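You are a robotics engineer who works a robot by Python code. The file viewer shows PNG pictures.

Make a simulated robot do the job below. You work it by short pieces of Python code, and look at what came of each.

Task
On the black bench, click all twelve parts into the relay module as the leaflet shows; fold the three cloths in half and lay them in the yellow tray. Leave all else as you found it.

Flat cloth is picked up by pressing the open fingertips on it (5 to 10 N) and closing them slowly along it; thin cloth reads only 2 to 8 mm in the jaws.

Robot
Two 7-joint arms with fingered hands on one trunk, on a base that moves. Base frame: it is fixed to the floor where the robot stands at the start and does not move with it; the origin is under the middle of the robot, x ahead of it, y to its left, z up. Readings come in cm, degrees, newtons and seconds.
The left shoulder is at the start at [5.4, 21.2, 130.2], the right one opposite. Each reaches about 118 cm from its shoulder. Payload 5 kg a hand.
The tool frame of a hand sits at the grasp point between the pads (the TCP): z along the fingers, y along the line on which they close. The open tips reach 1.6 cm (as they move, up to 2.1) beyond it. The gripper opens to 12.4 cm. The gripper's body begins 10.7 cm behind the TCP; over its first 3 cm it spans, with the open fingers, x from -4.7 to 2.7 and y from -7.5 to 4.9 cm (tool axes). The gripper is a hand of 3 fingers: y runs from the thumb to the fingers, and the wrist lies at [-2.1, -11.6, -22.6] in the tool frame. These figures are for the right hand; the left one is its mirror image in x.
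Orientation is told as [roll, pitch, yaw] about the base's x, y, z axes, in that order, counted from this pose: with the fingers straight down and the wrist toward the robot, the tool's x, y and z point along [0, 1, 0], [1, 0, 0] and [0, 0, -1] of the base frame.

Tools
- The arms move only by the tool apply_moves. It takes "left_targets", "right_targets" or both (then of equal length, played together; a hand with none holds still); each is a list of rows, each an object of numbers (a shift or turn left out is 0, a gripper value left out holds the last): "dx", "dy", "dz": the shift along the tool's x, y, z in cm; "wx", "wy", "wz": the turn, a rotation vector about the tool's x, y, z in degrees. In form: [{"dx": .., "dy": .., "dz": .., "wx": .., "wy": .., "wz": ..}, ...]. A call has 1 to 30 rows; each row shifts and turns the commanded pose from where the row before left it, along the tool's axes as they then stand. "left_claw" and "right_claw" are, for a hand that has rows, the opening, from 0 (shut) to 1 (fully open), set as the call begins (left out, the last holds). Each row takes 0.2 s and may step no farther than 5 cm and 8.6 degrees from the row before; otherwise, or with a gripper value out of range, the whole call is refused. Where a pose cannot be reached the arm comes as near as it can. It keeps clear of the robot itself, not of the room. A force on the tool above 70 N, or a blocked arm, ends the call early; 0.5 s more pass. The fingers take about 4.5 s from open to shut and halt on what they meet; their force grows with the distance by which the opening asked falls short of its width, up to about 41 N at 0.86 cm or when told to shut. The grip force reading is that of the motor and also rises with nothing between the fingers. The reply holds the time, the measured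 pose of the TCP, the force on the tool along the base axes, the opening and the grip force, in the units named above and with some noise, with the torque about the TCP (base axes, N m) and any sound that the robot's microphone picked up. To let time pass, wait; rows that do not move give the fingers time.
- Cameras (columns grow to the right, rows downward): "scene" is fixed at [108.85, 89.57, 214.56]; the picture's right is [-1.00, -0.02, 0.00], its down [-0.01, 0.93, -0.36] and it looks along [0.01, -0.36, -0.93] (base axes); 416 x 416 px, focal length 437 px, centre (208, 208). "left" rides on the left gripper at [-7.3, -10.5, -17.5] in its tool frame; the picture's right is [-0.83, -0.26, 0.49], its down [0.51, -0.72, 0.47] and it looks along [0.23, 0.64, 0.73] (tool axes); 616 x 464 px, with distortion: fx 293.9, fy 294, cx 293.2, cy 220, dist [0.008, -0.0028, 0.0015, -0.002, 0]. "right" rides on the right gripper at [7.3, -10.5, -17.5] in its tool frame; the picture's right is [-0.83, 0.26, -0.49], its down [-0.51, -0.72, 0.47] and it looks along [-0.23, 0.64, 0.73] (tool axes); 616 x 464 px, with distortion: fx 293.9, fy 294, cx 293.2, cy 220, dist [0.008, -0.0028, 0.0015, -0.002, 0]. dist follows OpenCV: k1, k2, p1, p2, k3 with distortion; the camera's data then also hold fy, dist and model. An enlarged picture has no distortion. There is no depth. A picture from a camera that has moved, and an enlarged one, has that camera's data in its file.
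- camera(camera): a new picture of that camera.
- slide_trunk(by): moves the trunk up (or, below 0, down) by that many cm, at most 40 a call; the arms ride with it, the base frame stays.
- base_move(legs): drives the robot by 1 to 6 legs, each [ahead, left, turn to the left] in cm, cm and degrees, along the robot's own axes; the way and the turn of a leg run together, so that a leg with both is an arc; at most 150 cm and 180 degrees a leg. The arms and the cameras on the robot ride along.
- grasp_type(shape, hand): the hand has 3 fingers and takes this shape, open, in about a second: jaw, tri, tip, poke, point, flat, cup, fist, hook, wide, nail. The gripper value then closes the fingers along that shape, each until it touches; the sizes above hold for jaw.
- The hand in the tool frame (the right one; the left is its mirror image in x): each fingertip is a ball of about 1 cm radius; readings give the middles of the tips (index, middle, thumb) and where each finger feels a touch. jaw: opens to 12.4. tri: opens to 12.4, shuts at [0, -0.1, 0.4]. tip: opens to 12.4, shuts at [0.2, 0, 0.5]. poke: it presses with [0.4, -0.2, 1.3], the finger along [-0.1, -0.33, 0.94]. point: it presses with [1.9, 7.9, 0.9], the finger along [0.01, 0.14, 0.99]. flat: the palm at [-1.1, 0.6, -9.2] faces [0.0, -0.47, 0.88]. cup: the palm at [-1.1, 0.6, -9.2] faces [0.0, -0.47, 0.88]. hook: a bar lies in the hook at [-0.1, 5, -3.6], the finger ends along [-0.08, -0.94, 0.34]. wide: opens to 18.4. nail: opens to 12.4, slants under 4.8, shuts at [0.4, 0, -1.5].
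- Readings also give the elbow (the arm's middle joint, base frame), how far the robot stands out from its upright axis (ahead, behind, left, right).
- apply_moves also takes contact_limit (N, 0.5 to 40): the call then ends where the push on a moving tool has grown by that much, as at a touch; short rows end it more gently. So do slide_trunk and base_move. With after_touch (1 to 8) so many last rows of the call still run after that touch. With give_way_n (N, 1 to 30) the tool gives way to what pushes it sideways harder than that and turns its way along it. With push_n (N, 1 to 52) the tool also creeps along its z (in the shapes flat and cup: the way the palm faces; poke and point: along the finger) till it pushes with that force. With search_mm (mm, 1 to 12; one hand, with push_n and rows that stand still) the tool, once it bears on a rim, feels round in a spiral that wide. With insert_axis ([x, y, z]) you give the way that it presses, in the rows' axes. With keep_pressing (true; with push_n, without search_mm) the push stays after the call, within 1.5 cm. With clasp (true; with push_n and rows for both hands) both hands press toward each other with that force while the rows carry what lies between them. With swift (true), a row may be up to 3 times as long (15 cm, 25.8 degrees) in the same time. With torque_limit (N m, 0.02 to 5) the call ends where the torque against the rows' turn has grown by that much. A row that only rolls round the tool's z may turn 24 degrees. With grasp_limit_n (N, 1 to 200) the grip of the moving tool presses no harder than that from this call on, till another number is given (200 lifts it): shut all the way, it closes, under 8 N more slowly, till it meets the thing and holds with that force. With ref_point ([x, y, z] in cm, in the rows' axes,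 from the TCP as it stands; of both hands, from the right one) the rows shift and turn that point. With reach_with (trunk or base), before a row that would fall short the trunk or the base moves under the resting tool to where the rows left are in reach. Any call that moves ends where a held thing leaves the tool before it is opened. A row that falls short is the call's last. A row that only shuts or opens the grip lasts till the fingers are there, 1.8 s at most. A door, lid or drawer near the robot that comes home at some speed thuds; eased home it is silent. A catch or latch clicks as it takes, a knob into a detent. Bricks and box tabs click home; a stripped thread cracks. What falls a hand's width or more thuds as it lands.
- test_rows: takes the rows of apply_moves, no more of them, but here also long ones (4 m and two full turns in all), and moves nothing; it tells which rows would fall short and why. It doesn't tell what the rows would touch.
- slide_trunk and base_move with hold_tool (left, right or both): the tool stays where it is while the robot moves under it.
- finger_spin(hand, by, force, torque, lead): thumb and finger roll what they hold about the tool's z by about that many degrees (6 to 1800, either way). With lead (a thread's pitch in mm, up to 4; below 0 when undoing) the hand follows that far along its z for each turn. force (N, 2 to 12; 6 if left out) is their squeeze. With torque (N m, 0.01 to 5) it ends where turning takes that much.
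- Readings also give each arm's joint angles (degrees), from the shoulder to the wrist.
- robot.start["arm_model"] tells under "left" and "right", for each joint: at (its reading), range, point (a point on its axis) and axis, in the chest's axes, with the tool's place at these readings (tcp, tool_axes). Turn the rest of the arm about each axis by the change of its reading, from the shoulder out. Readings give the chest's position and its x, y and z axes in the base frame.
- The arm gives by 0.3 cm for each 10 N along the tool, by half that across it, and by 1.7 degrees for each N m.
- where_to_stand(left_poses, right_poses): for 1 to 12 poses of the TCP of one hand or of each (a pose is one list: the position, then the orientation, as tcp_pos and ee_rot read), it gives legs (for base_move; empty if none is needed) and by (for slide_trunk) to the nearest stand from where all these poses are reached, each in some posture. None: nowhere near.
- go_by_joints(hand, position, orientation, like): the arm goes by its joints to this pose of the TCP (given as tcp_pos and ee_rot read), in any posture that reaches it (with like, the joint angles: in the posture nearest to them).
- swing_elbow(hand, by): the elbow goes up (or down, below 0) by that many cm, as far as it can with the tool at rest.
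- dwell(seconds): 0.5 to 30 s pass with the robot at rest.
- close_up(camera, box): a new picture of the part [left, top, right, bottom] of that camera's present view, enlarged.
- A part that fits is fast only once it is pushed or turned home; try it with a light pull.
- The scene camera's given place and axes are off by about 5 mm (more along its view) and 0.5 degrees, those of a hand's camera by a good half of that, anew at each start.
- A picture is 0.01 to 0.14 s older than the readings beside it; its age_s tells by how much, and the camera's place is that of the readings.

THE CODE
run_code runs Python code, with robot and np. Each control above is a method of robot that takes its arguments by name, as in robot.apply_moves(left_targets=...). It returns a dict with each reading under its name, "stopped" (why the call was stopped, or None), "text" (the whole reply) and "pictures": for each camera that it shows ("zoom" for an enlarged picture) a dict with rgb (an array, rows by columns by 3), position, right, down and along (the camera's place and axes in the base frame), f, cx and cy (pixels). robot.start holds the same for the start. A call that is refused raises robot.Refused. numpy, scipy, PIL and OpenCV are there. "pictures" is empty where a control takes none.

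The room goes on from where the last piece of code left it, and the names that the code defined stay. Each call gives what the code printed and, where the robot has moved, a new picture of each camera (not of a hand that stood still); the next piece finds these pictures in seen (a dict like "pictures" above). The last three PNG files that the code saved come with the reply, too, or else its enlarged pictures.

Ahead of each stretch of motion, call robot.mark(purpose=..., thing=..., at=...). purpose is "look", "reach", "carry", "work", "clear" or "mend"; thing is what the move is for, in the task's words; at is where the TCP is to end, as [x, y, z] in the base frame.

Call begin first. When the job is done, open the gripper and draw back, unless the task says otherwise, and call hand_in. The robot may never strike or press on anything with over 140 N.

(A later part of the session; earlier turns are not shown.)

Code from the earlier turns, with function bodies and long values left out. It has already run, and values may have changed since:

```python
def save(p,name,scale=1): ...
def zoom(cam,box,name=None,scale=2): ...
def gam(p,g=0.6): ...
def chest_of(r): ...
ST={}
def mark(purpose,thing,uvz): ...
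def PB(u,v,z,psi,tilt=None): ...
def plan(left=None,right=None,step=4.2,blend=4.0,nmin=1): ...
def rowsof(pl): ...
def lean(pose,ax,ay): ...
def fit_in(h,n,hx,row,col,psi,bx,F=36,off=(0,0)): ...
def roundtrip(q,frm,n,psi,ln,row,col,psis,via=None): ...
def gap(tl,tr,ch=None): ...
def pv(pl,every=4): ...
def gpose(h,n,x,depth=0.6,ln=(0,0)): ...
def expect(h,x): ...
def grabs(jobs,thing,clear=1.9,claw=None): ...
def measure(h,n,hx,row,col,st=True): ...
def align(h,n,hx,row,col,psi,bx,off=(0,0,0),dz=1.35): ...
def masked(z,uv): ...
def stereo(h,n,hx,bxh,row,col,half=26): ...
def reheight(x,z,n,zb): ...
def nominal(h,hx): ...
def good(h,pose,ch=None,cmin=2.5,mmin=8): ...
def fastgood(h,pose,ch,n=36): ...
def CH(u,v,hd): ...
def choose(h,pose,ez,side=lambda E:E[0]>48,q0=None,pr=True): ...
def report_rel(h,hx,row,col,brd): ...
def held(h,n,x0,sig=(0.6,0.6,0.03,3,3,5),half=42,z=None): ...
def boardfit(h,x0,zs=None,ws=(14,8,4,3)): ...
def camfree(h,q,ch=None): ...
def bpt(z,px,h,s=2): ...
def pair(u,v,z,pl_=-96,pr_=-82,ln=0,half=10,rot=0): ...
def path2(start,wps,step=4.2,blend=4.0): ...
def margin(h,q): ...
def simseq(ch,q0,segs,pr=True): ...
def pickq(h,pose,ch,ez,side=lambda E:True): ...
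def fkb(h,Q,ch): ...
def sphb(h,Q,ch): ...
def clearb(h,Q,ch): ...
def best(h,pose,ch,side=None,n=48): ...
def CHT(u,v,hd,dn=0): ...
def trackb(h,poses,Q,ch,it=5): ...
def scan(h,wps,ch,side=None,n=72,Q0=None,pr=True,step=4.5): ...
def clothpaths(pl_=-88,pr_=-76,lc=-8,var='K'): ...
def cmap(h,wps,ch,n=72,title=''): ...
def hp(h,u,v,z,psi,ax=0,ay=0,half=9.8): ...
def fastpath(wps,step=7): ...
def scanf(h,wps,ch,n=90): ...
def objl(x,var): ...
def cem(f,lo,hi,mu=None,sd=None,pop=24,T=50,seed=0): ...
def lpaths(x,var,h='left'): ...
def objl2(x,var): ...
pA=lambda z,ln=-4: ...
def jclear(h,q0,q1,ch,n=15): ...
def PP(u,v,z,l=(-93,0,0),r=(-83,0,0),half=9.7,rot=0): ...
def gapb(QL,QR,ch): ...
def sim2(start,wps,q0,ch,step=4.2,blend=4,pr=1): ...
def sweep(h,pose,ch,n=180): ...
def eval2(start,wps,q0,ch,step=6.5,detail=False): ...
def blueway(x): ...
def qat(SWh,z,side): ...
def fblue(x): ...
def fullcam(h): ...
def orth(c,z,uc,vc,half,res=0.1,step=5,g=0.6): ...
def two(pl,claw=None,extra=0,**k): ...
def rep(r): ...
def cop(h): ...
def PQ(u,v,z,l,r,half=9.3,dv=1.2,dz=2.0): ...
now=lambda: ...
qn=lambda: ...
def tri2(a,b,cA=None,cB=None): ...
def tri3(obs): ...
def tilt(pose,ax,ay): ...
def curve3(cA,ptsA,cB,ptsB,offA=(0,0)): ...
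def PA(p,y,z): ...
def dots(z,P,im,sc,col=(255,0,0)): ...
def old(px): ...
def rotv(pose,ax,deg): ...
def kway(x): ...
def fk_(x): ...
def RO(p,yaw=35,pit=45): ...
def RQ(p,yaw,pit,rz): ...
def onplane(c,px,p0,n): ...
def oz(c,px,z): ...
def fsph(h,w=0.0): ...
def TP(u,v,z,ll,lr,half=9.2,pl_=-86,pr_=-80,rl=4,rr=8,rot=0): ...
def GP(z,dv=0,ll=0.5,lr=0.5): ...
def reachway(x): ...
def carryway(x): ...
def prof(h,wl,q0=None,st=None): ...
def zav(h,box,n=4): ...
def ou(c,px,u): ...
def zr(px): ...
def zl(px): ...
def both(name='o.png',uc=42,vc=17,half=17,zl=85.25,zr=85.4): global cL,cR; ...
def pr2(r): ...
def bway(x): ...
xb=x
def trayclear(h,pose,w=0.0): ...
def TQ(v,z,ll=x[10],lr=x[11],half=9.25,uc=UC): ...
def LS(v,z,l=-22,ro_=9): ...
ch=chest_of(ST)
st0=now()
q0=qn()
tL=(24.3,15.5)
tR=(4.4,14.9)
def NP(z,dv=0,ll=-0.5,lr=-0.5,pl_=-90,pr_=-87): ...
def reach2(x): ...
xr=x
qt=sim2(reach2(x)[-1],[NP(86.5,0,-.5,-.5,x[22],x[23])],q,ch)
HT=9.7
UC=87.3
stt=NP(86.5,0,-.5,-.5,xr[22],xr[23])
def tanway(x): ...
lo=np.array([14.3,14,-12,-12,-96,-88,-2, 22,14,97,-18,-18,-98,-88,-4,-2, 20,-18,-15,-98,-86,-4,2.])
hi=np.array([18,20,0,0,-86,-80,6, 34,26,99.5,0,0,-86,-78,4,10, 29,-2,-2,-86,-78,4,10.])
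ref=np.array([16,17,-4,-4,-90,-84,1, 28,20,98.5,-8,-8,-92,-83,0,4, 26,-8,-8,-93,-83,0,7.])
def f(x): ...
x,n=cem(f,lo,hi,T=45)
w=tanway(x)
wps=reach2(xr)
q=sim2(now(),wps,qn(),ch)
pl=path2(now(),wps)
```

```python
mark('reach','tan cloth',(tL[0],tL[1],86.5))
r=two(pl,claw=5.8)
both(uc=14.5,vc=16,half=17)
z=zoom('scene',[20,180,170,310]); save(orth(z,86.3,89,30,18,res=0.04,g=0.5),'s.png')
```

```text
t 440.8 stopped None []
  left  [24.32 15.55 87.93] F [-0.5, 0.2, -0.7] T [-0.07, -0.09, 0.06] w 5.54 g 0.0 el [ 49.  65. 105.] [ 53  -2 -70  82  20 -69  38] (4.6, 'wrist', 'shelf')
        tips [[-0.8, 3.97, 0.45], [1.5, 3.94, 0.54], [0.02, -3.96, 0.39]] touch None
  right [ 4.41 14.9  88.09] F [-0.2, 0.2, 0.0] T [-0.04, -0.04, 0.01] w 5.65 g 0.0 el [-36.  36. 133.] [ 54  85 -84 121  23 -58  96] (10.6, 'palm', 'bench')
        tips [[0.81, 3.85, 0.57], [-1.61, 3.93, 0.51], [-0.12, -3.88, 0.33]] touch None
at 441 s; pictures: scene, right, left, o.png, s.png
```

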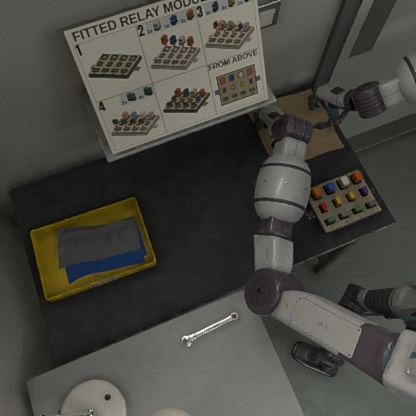

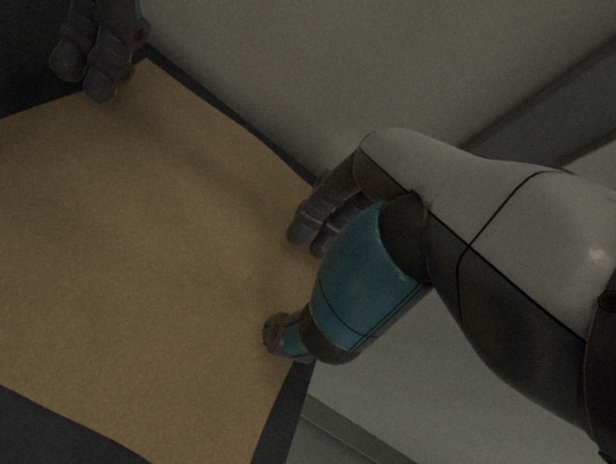

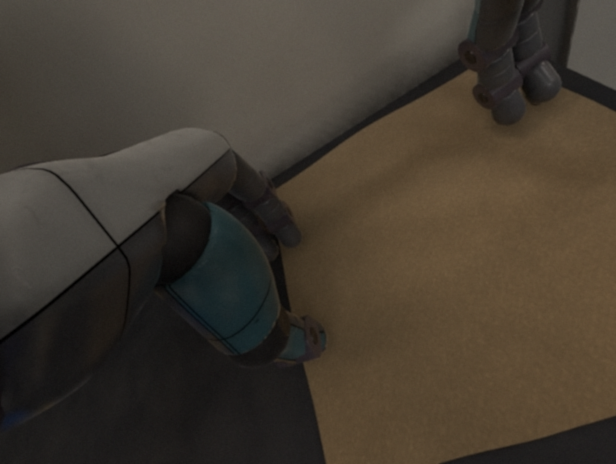

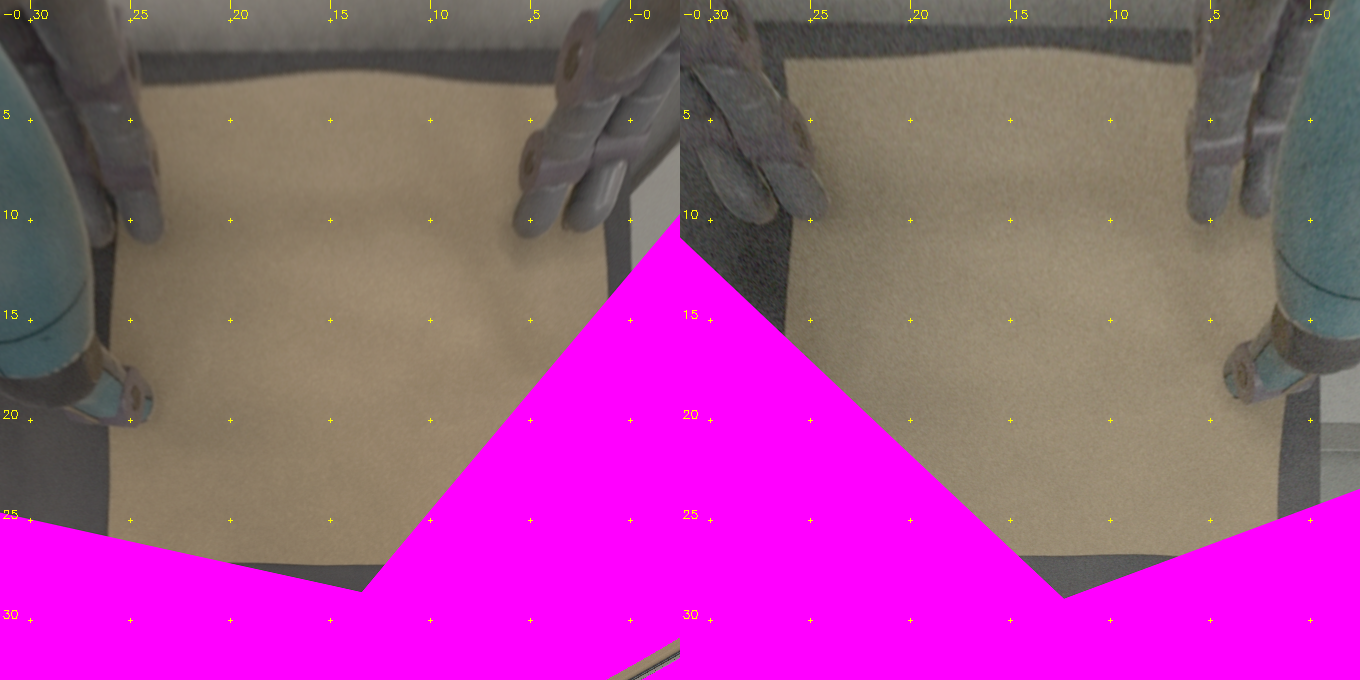

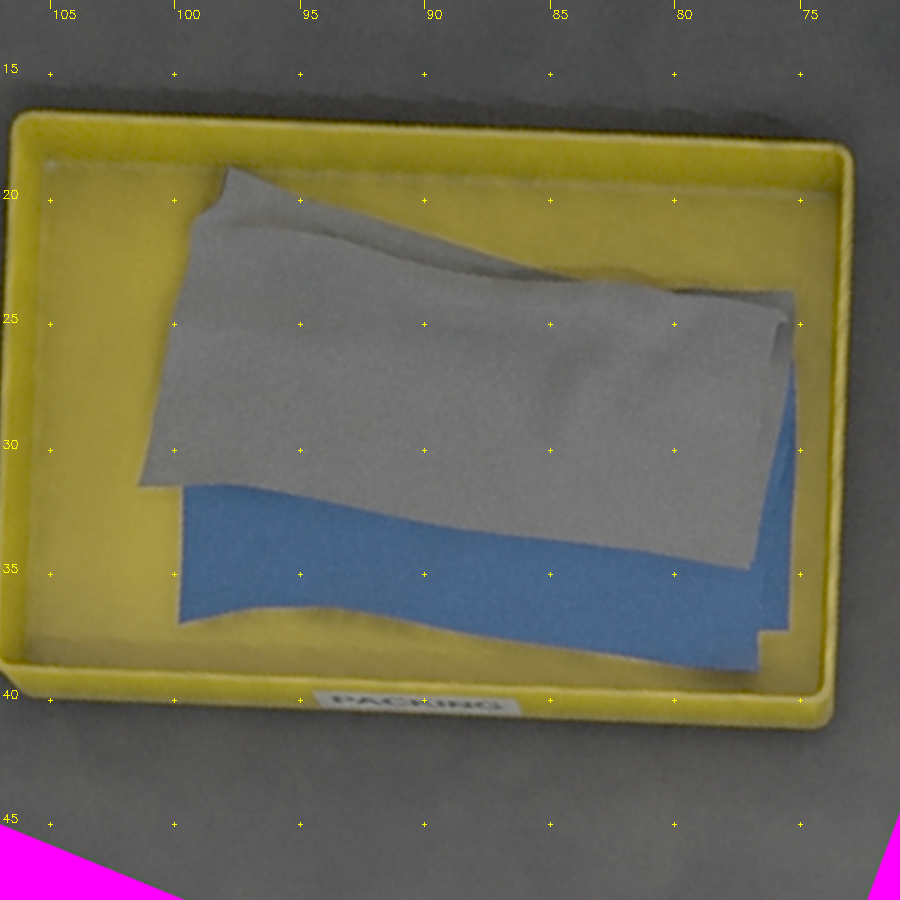

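```python
tL=(23.5,15.35); tR=(3.9,14.5)
g=NP(87.0,0,-0.3,-0.5,xr[22],xr[23])
r=two(path2(now(),[g],step=0.7),claw=4.8)
F0={h:(np.array(ST[h+'_ft_force']),np.array(ST[h+'_ft_torque'])) for h in ('left','right')}
mark('work','tan cloth',(tR[0],tR[1],86.5))
r=robot.apply_moves(right_targets=[{}]*3,push_n=7); rep(r); print(cop('right'))
```

```text
t 441.6 stopped None []
  left  [23.46 15.34 87.01] F [-0.4, 0.1, -0.7] T [-0.07, -0.07, 0.05] w 4.82 g 0.0 el [ 49.  64. 107.] [ 55  -2 -74  81  22 -68  41] (5.2, 'wrist', 'shelf')
        tips [[-0.78, 3.31, 0.41], [1.59, 3.44, 0.54], [-0.01, -3.21, 0.36]] touch None
  right [ 3.91 14.58 87.09] F [0.1, 0.2, 0.4] T [-0.01, 0.02, -0.01] w 4.83 g 0.2 el [-36.  36. 133.] [ 54  85 -84 120  22 -57  96] (9.6, 'palm', 'bench')
        tips [[0.84, 3.29, 0.43], [-1.62, 3.36, 0.59], [-0.01, -3.47, 0.34]] touch None
t 442.7 stopped None []
  left  [23.49 15.39 87.01] F [-0.5, 0.1, -0.8] T [-0.07, -0.1, 0.06] w 4.82 g 0.0 el [ 49.  64. 107.] [ 55  -2 -74  80  22 -68  41] (5.2, 'wrist', 'shelf')
        tips [[-0.84, 3.29, 0.52], [1.59, 3.44, 0.54], [-0.01, -3.48, 0.43]] touch None
  right [ 3.95 14.52 86.64] F [-0.6, -0.1, 7.8] T [0.18, 0.09, -0.04] w 4.86 g 0.1 el [-36.  36. 132.] [ 54  84 -84 119  22 -56  96] (9.2, 'palm', 'bench')
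        tips [[0.8, 3.41, 0.57], [-1.62, 3.36, 0.59], [-0.04, -3.5, 0.27]] touch [None, None, [0.52, -3.91, 1.61]]
[ 0.62 -2.69  7.4 ]
at 443 s; pictures: scene, right, left
```

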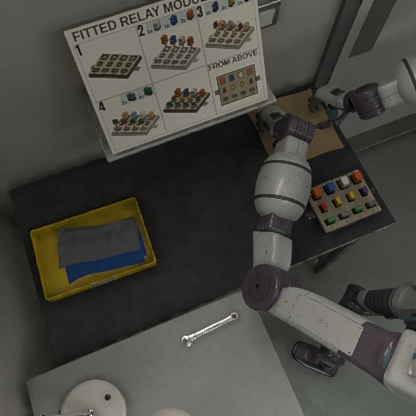

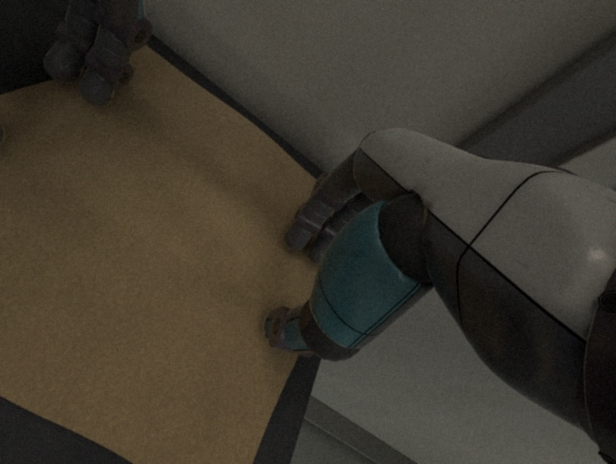

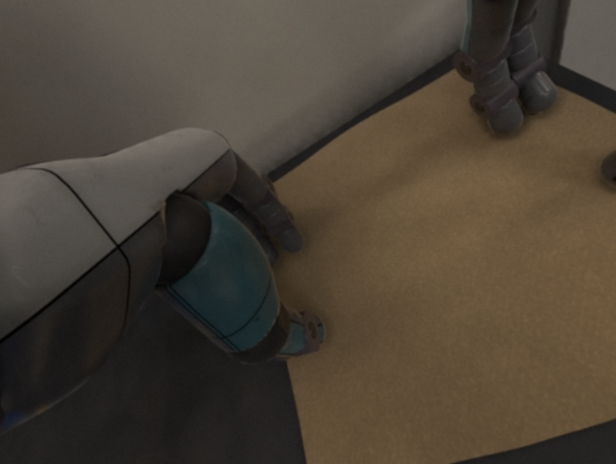

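```python
r=robot.apply_moves(right_targets=[{'wx':0.55,'dz':0.04},{'dz':0.04},{'dz':0.03},{},{}],right_claw=2.0/12.4,push_n=7); rep(r); pr2(r); print(cop('right'))
both(uc=14.5,vc=16,half=17)
a=zav('left',[436,70,616,205],2); save(gam(np.clip(a*1.5,0,255),0.8),'l.png',2)
a=zav('right',[200,200,380,335],3); save(gam(np.clip(a*1.8,0,255),0.8),'r.png',2)
```

```text
t 444.2 stopped None []
  left  [23.49 15.34 87.04] F [-0.8, 0.2, -0.8] T [-0.09, -0.13, 0.08] w 4.8 g 0.1 el [ 49.  64. 107.] [ 55  -2 -74  81  22 -68  41] (5.2, 'wrist', 'shelf')
        tips [[-0.84, 3.29, 0.52], [1.59, 3.44, 0.54], [-0.01, -3.48, 0.43]] touch None
  right [ 3.87 14.46 86.47] F [0.7, -1.2, 1.7] T [-0.04, -0.06, -0.01] w 2.26 g 12.8 el [-36.  36. 132.] [ 53  84 -84 119  22 -56  96] (9.0, 'palm', 'bench')
        tips [[0.84, 1.58, 0.32], [-1.6, 1.67, 0.27], [0.07, -0.9, 0.02]] touch None
    left_mean force: [-0.64, 0.24, -0.8]
    right_mean force: [0.78, -0.75, 4.24]
[4.38 3.34 1.3 ]
at 445 s; pictures: scene, right, o.png, l.png, r.png
```

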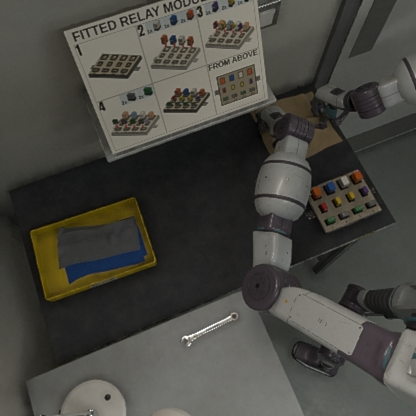

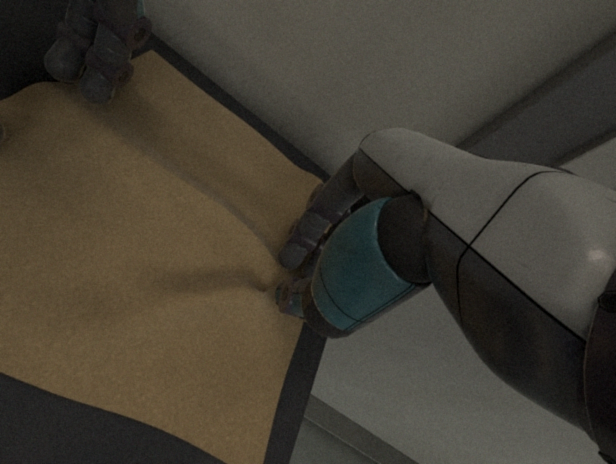

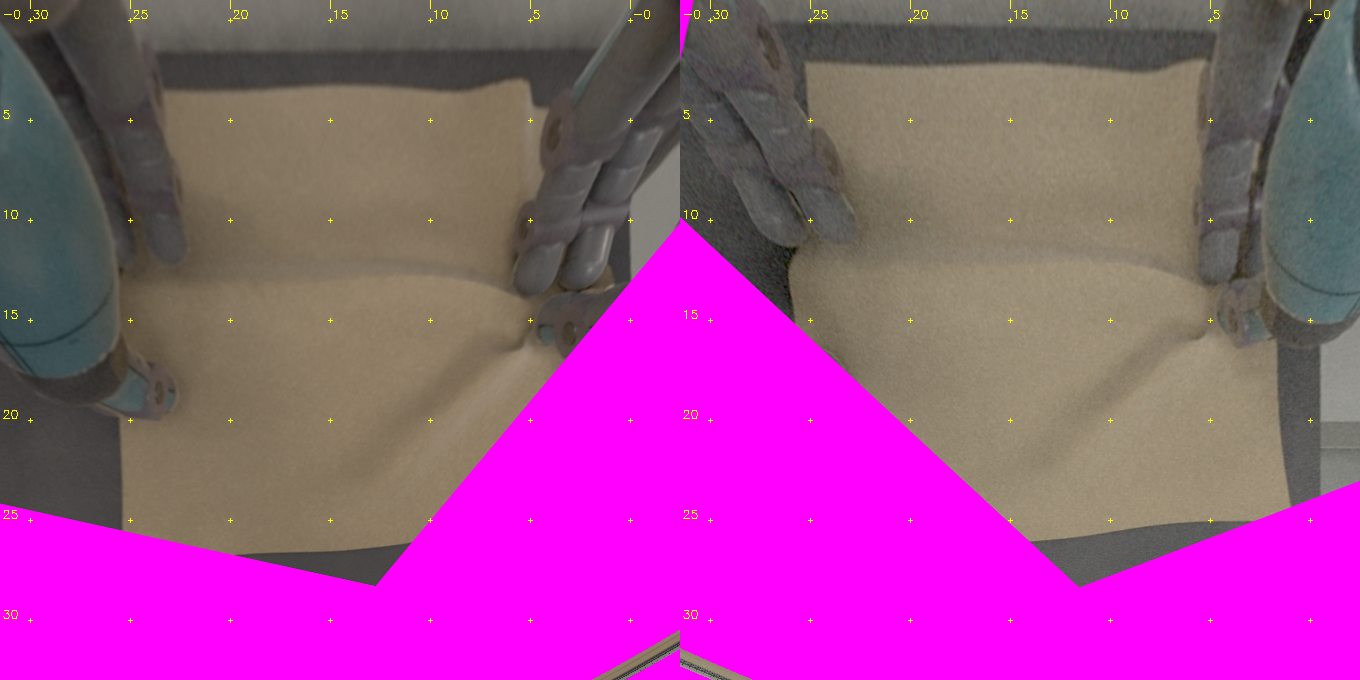

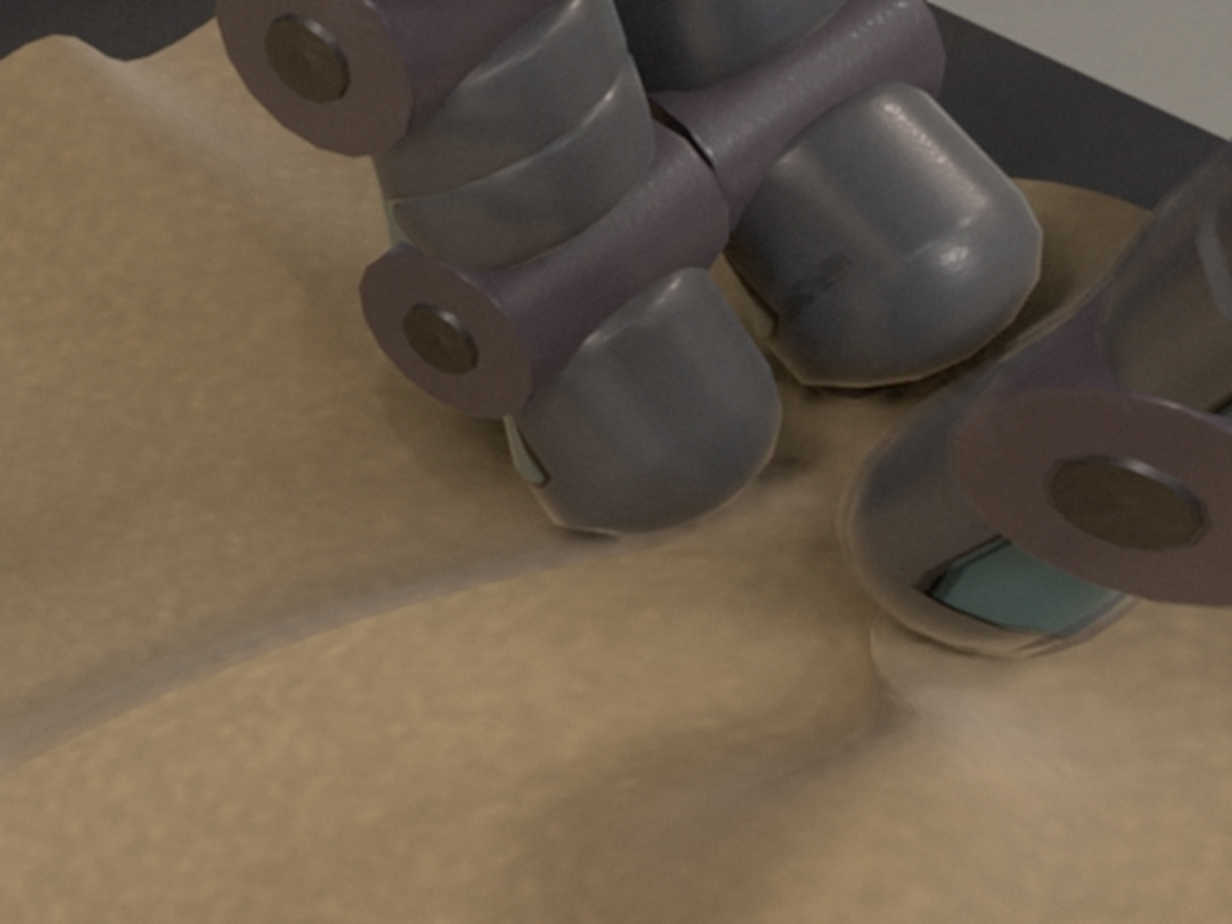

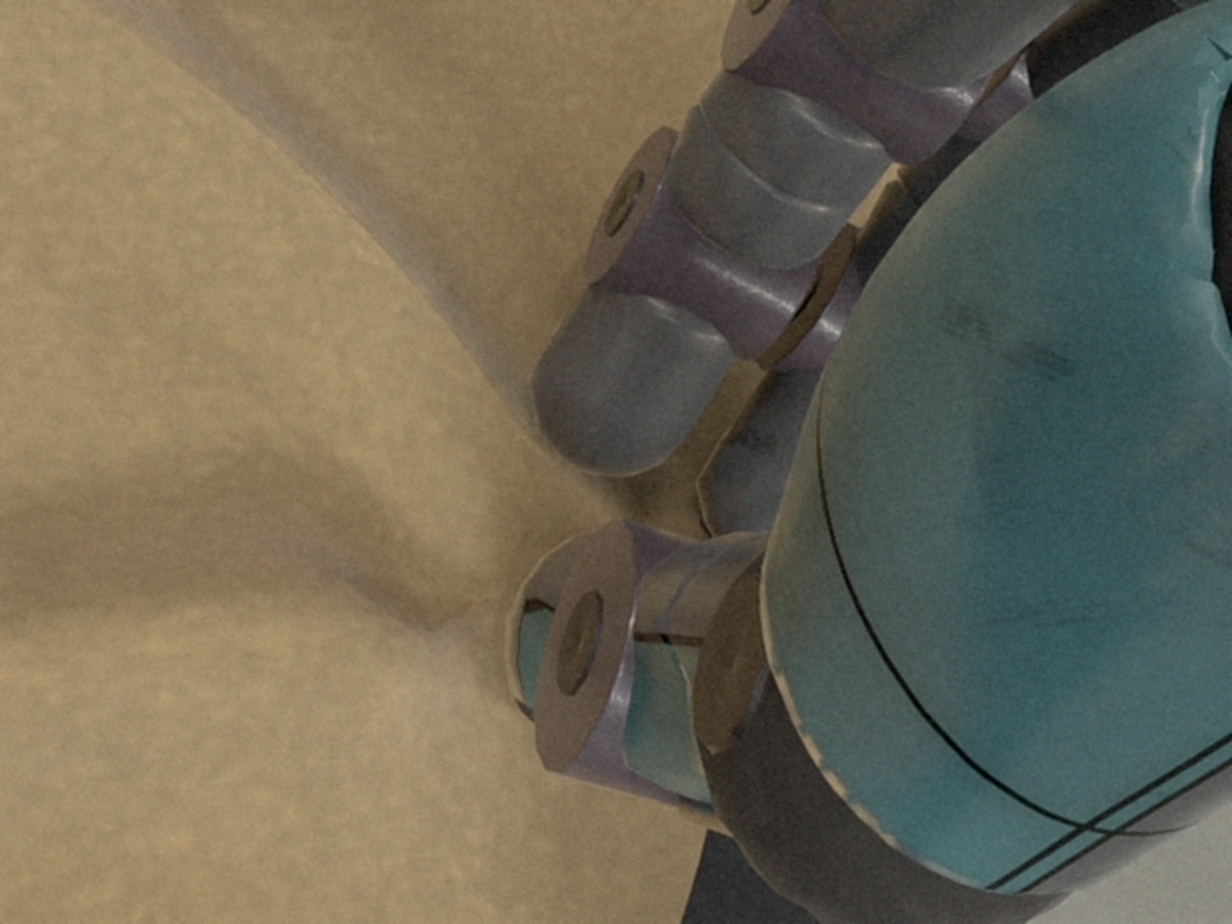

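```python
r=robot.apply_moves(right_targets=[{'dz':-0.9},{'dy':0.3},{},{},{},{}],right_claw=6.0/12.4,grasp_limit_n=32); rep(r)
both(uc=14.5,vc=16,half=17)
a=zav('left',[436,70,616,205],2); save(gam(np.clip(a*1.5,0,255),0.8),'l.png',2)
```

```text
t 446.3 stopped None []
  left  [23.5  15.34 87.02] F [-0.7, 0.1, -0.7] T [-0.07, -0.12, 0.07] w 4.8 g 0.2 el [ 49.  64. 107.] [ 55  -2 -74  81  22 -68  41] (5.2, 'wrist', 'shelf')
        tips [[-0.84, 3.29, 0.52], [1.59, 3.44, 0.54], [-0.01, -3.48, 0.43]] touch None
  right [ 3.98 14.18 87.3 ] F [-0.2, 0.3, -0.3] T [-0.06, -0.05, 0.0] w 5.76 g 0.0 el [-36.  36. 133.] [ 54  85 -84 119  23 -56  95] (9.8, 'palm', 'bench')
        tips [[0.8, 3.9, 0.53], [-1.58, 3.95, 0.47], [0.08, -4.11, 0.41]] touch None
at 446 s; pictures: scene, right, o.png, l.png
```

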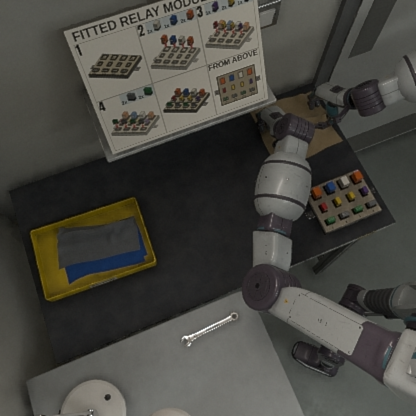

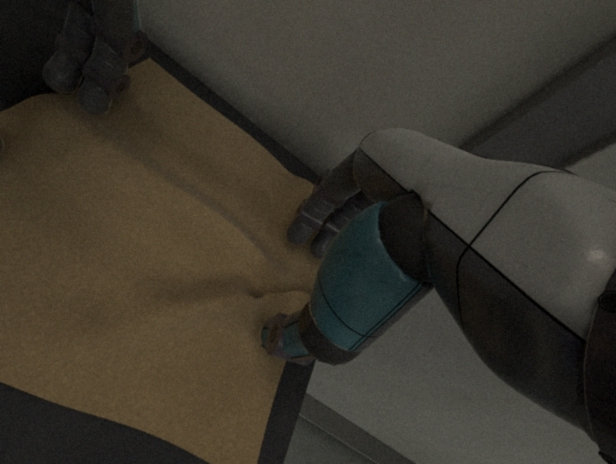

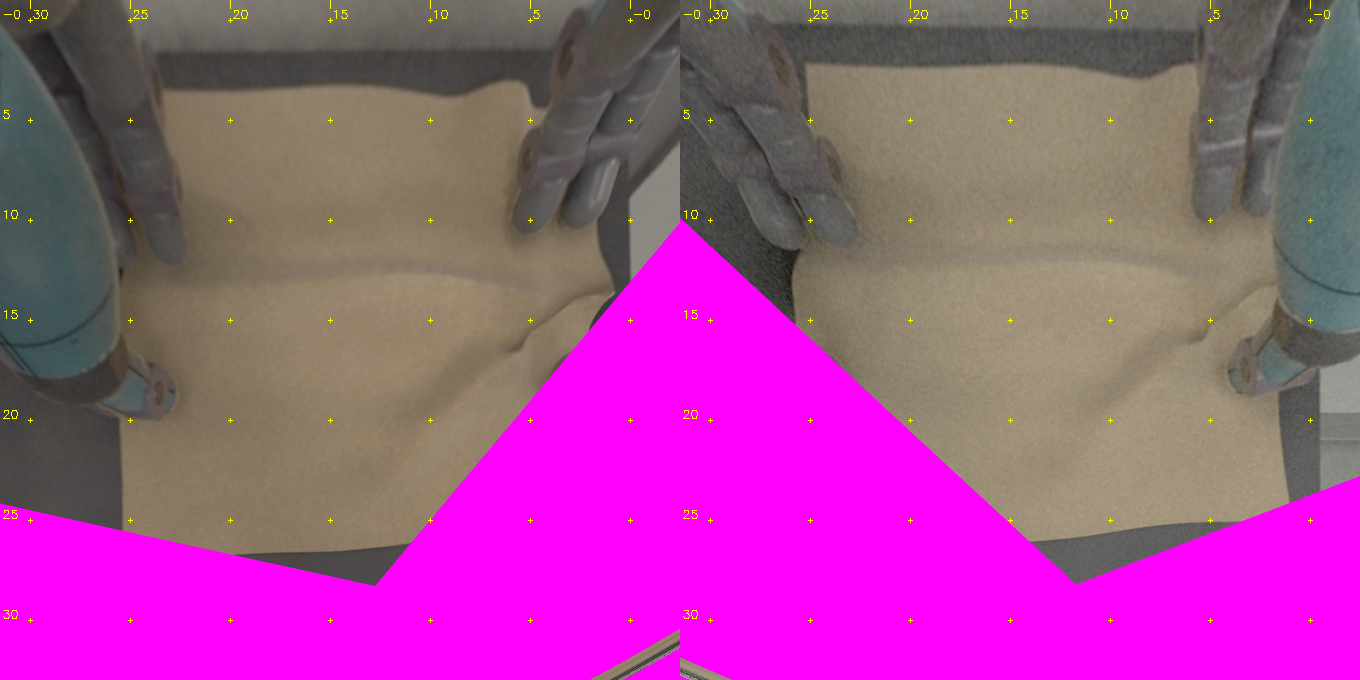

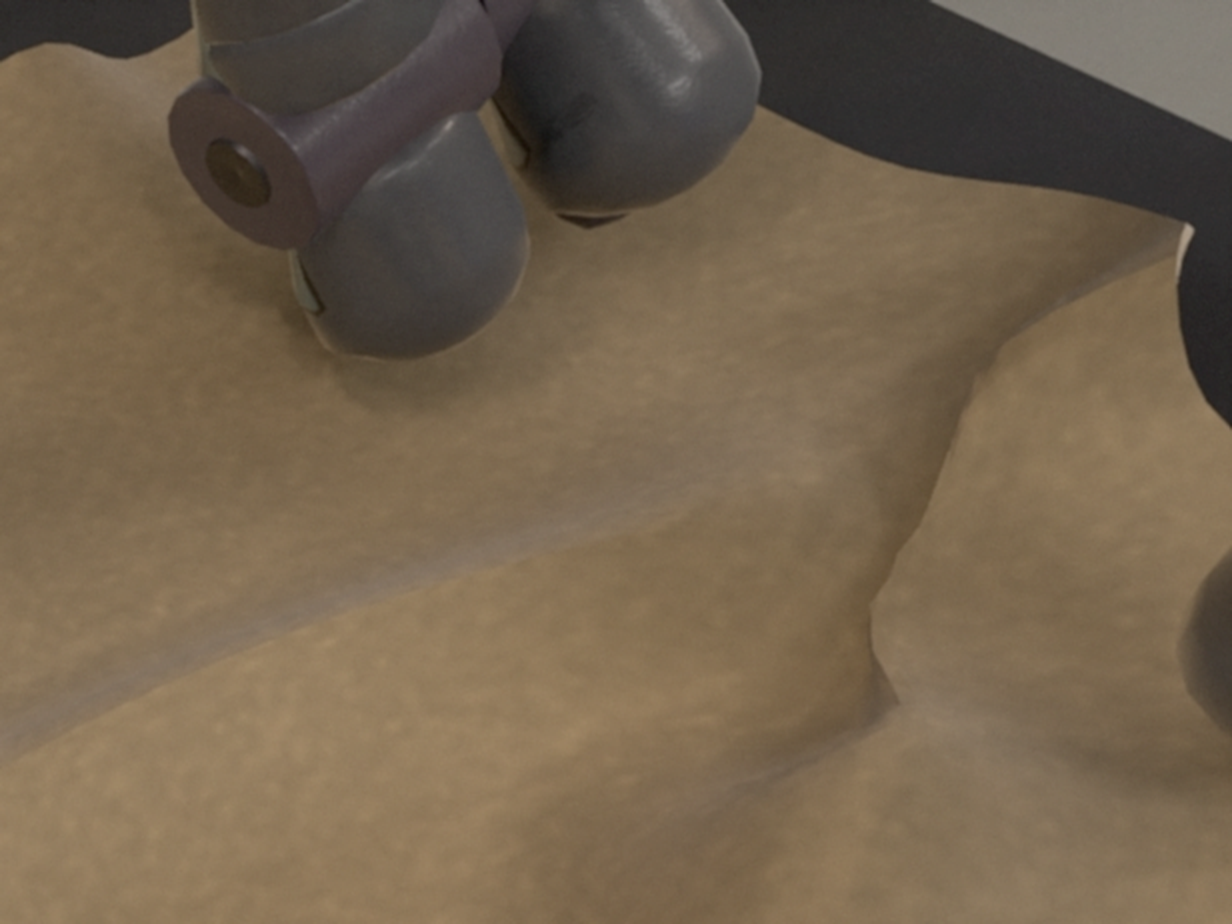

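```python
r=two(plan(right=[lean(PB(3.6,14.25,87.05,xr[23]),0.0,0)],step=0.25),claw=4.6)
F0={h:(np.array(ST[h+'_ft_force']),np.array(ST[h+'_ft_torque'])) for h in ('left','right')}
r=robot.apply_moves(right_targets=[{}]*3,push_n=7); rep(r); c=cop('right'); print(c)
r=robot.apply_moves(right_targets=[{'wx':float(np.clip(-(c[1]+1.0)*0.3,-0.8,0.8)),'dz':0.04},{'dz':0.04},{'dz':0.03},{},{}],right_claw=2.0/12.4,push_n=7); rep(r); pr2(r); print(cop('right'))
both(uc=14.5,vc=16,half=17)
a=zav('left',[436,70,616,205],2); save(gam(np.clip(a*1.5,0,255),0.8),'l.png',2)
a=zav('right',[200,200,380,335],3); save(gam(np.clip(a*1.8,0,255),0.8),'r.png',2)
```

```text
t 447.2 stopped None []
  left  [23.5  15.33 87.  ] F [-0.7, 0.2, -0.8] T [-0.09, -0.12, 0.07] w 4.8 g 0.1 el [ 49.  64. 107.] [ 55  -2 -74  81  22 -68  41] (5.2, 'wrist', 'shelf')
        tips [[-0.84, 3.29, 0.52], [1.59, 3.44, 0.54], [-0.01, -3.48, 0.43]] touch None
  right [ 3.62 14.2  87.12] F [0.0, 0.1, -0.3] T [-0.03, -0.03, 0.0] w 4.64 g 0.0 el [-36.  36. 133.] [ 54  85 -84 119  24 -56  95] (9.6, 'palm', 'bench')
        tips [[0.79, 3.19, 0.34], [-1.56, 3.24, 0.43], [0.0, -3.18, 0.29]] touch None
t 448.1 stopped None []
  left  [23.49 15.4  87.02] F [-0.6, 0.2, -0.7] T [-0.08, -0.1, 0.06] w 4.8 g 0.0 el [ 49.  64. 107.] [ 55  -2 -74  80  22 -68  41] (5.3, 'wrist', 'shelf')
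        tips [[-0.84, 3.29, 0.52], [1.59, 3.44, 0.54], [-0.01, -3.48, 0.43]] touch None
  right [ 3.57 14.21 86.7 ] F [-0.4, -0.7, 5.8] T [-0.17, -0.16, -0.03] w 4.61 g 0.1 el [-36.  36. 132.] [ 53  84 -84 119  23 -56  96] (9.1, 'palm', 'bench')
        tips [[0.84, 3.18, 0.4], [-1.61, 3.35, 0.44], [0.04, -3.43, 0.31]] touch [[1.35, 3.3, 1.59], None, None]
[0.9  2.93 6.1 ]
t 449.6 stopped None []
  left  [23.48 15.37 87.01] F [-0.4, 0.1, -0.8] T [-0.08, -0.08, 0.05] w 4.8 g 0.1 el [ 49.  64. 107.] [ 55  -2 -74  81  22 -68  41] (5.2, 'wrist', 'shelf')
        tips [[-0.84, 3.29, 0.52], [1.59, 3.44, 0.54], [-0.01, -3.48, 0.43]] touch None
  right [ 3.57 14.26 86.47] F [-0.6, -0.8, 6.7] T [0.01, -0.04, 0.01] w 1.25 g 6.8 el [-36.  36. 132.] [ 53  84 -84 119  21 -56  97] (8.9, 'palm', 'bench')
        tips [[0.89, 1.04, 0.26], [-1.53, 1.21, 0.27], [0.22, -0.78, -0.02]] touch [[1.37, 1.08, 1.37], None, None]
    left_mean force: [-0.47, 0.16, -0.79]
    right_mean force: [-0.19, -0.33, 2.91]
[ 0.62 -0.55  6.99]
at 450 s; pictures: scene, right, o.png, l.png, r.png
```

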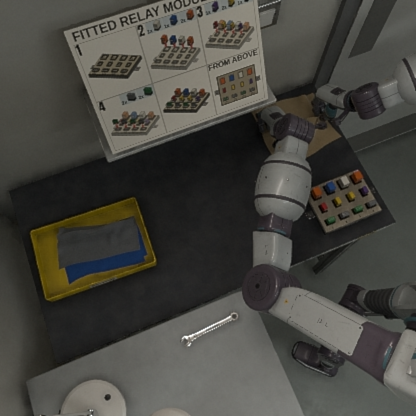

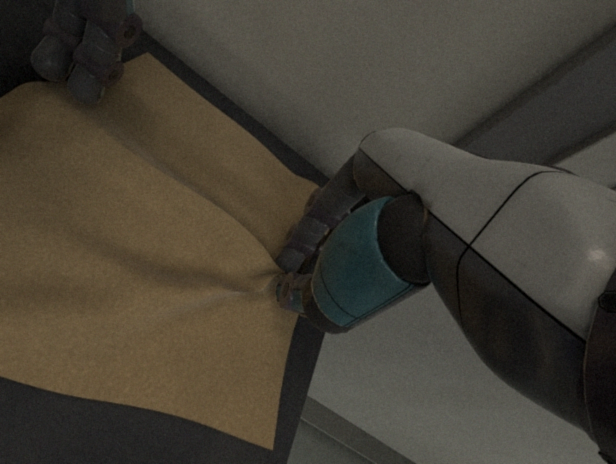

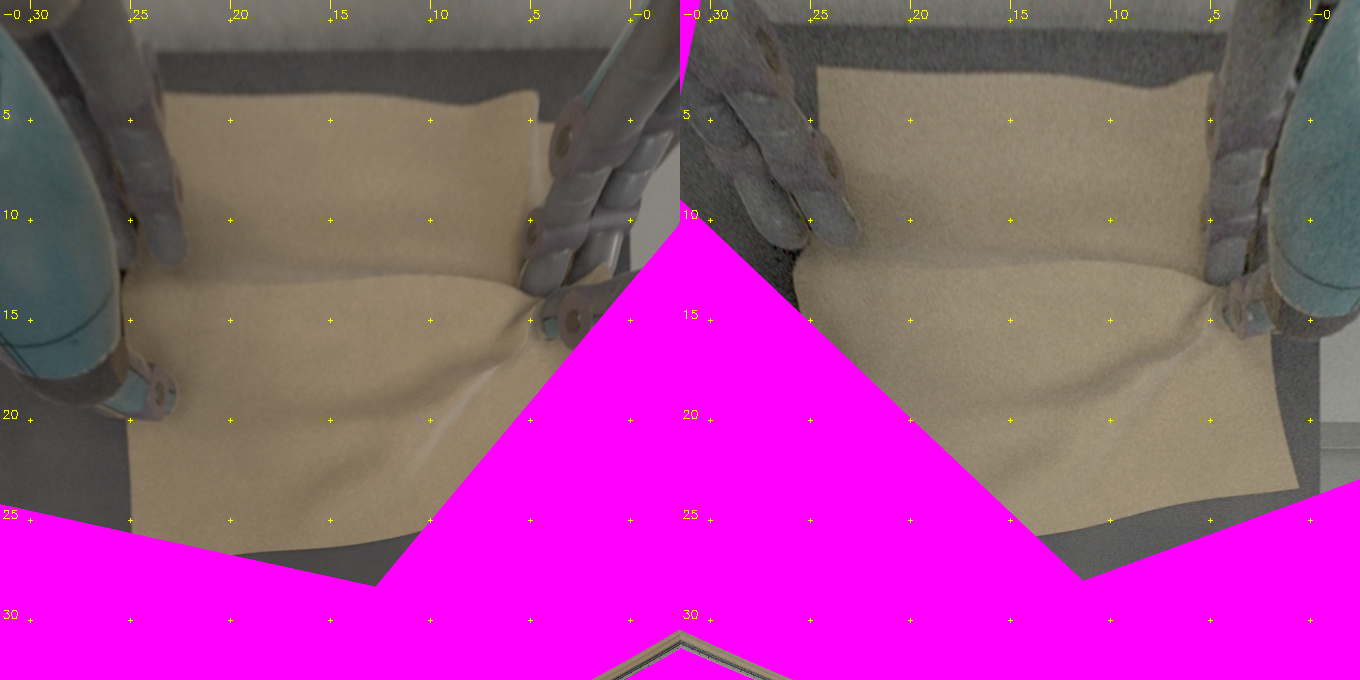

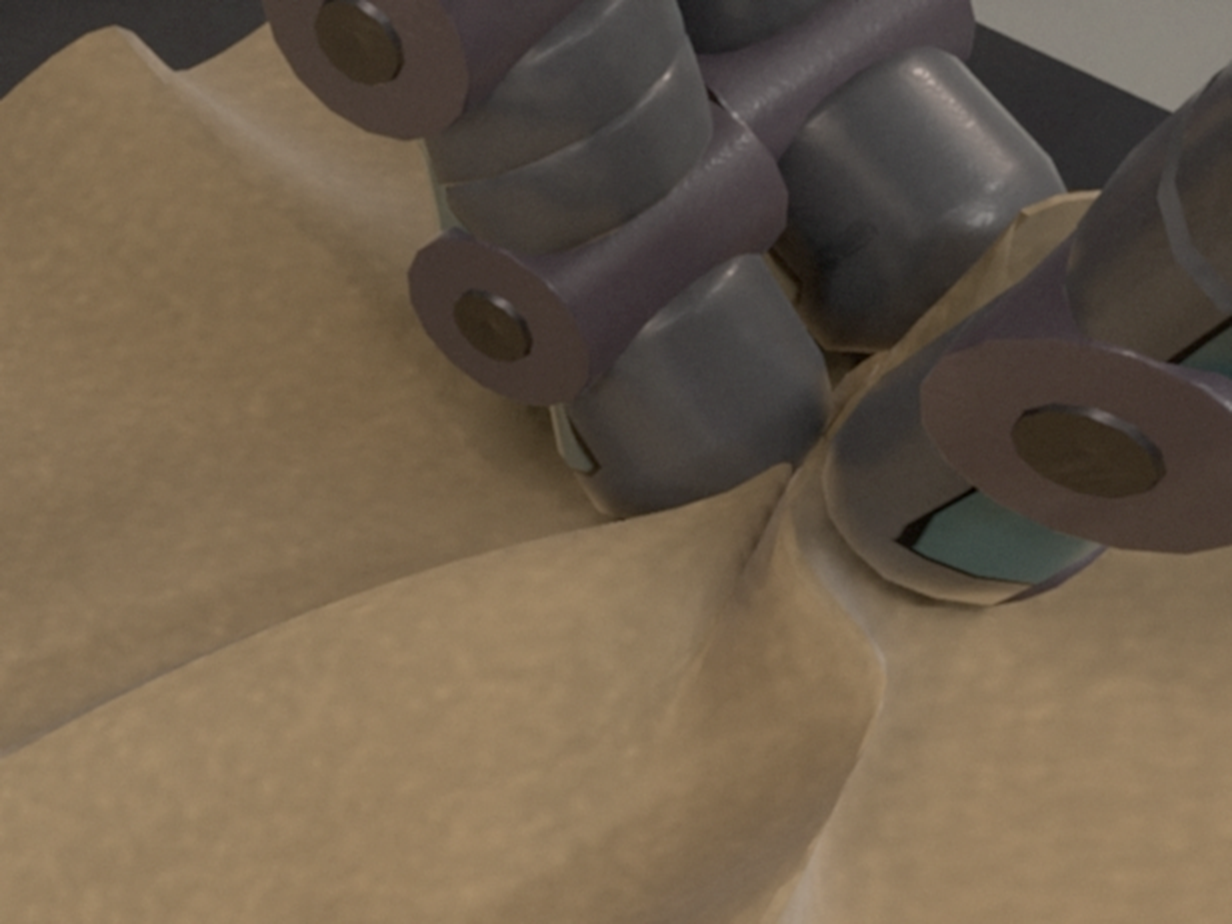

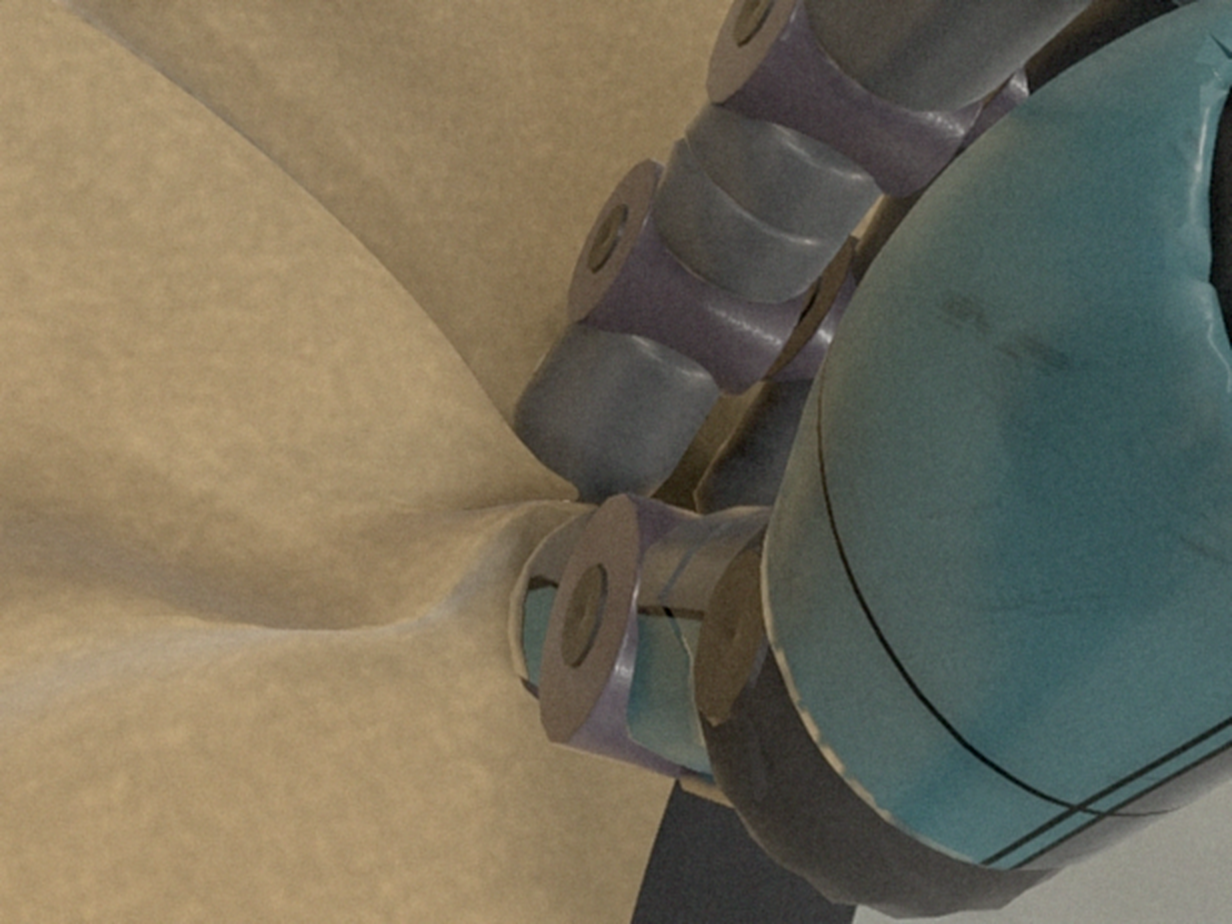

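```python
r=robot.apply_moves(right_targets=[{}]*2,right_claw=0,push_n=5,grasp_limit_n=14); rep(r)
mark('work','tan cloth',(23.0,15.0,86.3))
rows=rowsof({'left':plan(left=[lean(PB(23.2,15.15,87.6,xr[22]),-0.3,0)],nmin=3)['left']})
rows['right_targets']=[{'dz':-0.4},{'dz':-0.5},{'dz':-0.4}]+[{}]*(len(rows['left_targets'])-3)
r=robot.apply_moves(**rows,left_claw=6.4/12.4); rep(r)
both(uc=14.5,vc=16,half=17)
a=zav('left',[436,60,616,195],2); save(gam(np.clip(a*1.5,0,255),0.8),'l.png',2)
a=zav('right',[0,40,200,190],3); save(gam(np.clip(a*1.9,0,255),0.9),'r.png',2)
```

```text
t 451.2 stopped None []
  left  [23.51 15.36 87.03] F [-0.3, 0.1, -0.7] T [-0.07, -0.06, 0.04] w 4.8 g 0.1 el [ 49.  64. 107.] [ 55  -2 -74  81  22 -68  41] (5.2, 'wrist', 'shelf')
        tips [[-0.84, 3.29, 0.52], [1.59, 3.44, 0.54], [-0.01, -3.48, 0.43]] touch None
  right [ 3.65 14.21 86.57] F [0.9, -1.2, 4.3] T [-0.04, -0.07, -0.01] w 0.58 g 13.9 el [-36.  36. 132.] [ 53  84 -84 119  21 -57  97] (9.0, 'palm', 'bench')
        tips [[0.81, 0.87, 0.41], [-1.57, 0.93, 0.28], [0.13, -0.9, 0.15]] touch [[1.3, 1.0, 1.57], None, None]
t 452.2 stopped None []
  left  [23.14 15.15 87.54] F [-0.4, 0.2, -0.7] T [-0.08, -0.08, 0.05] w 6.14 g 0.0 el [ 51.  63. 109.] [ 59  -2 -79  80  25 -66  46] (4.6, 'wrist', 'shelf')
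        tips [[-0.78, 4.12, 0.49], [1.65, 4.21, 0.49], [0.09, -4.36, 0.44]] touch None
  right [ 3.59 14.32 87.64] F [-0.1, 0.1, -0.1] T [-0.01, -0.05, 0.02] w 0.22 g 14.0 el [-36.  36. 133.] [ 54  85 -83 120  22 -57  96] (10.2, 'palm', 'bench')
        tips [[0.78, 0.94, 0.47], [-1.47, 0.7, 0.34], [0.02, -0.89, 0.18]] touch None
at 452 s; pictures: scene, right, left, o.png, l.png, r.png
```

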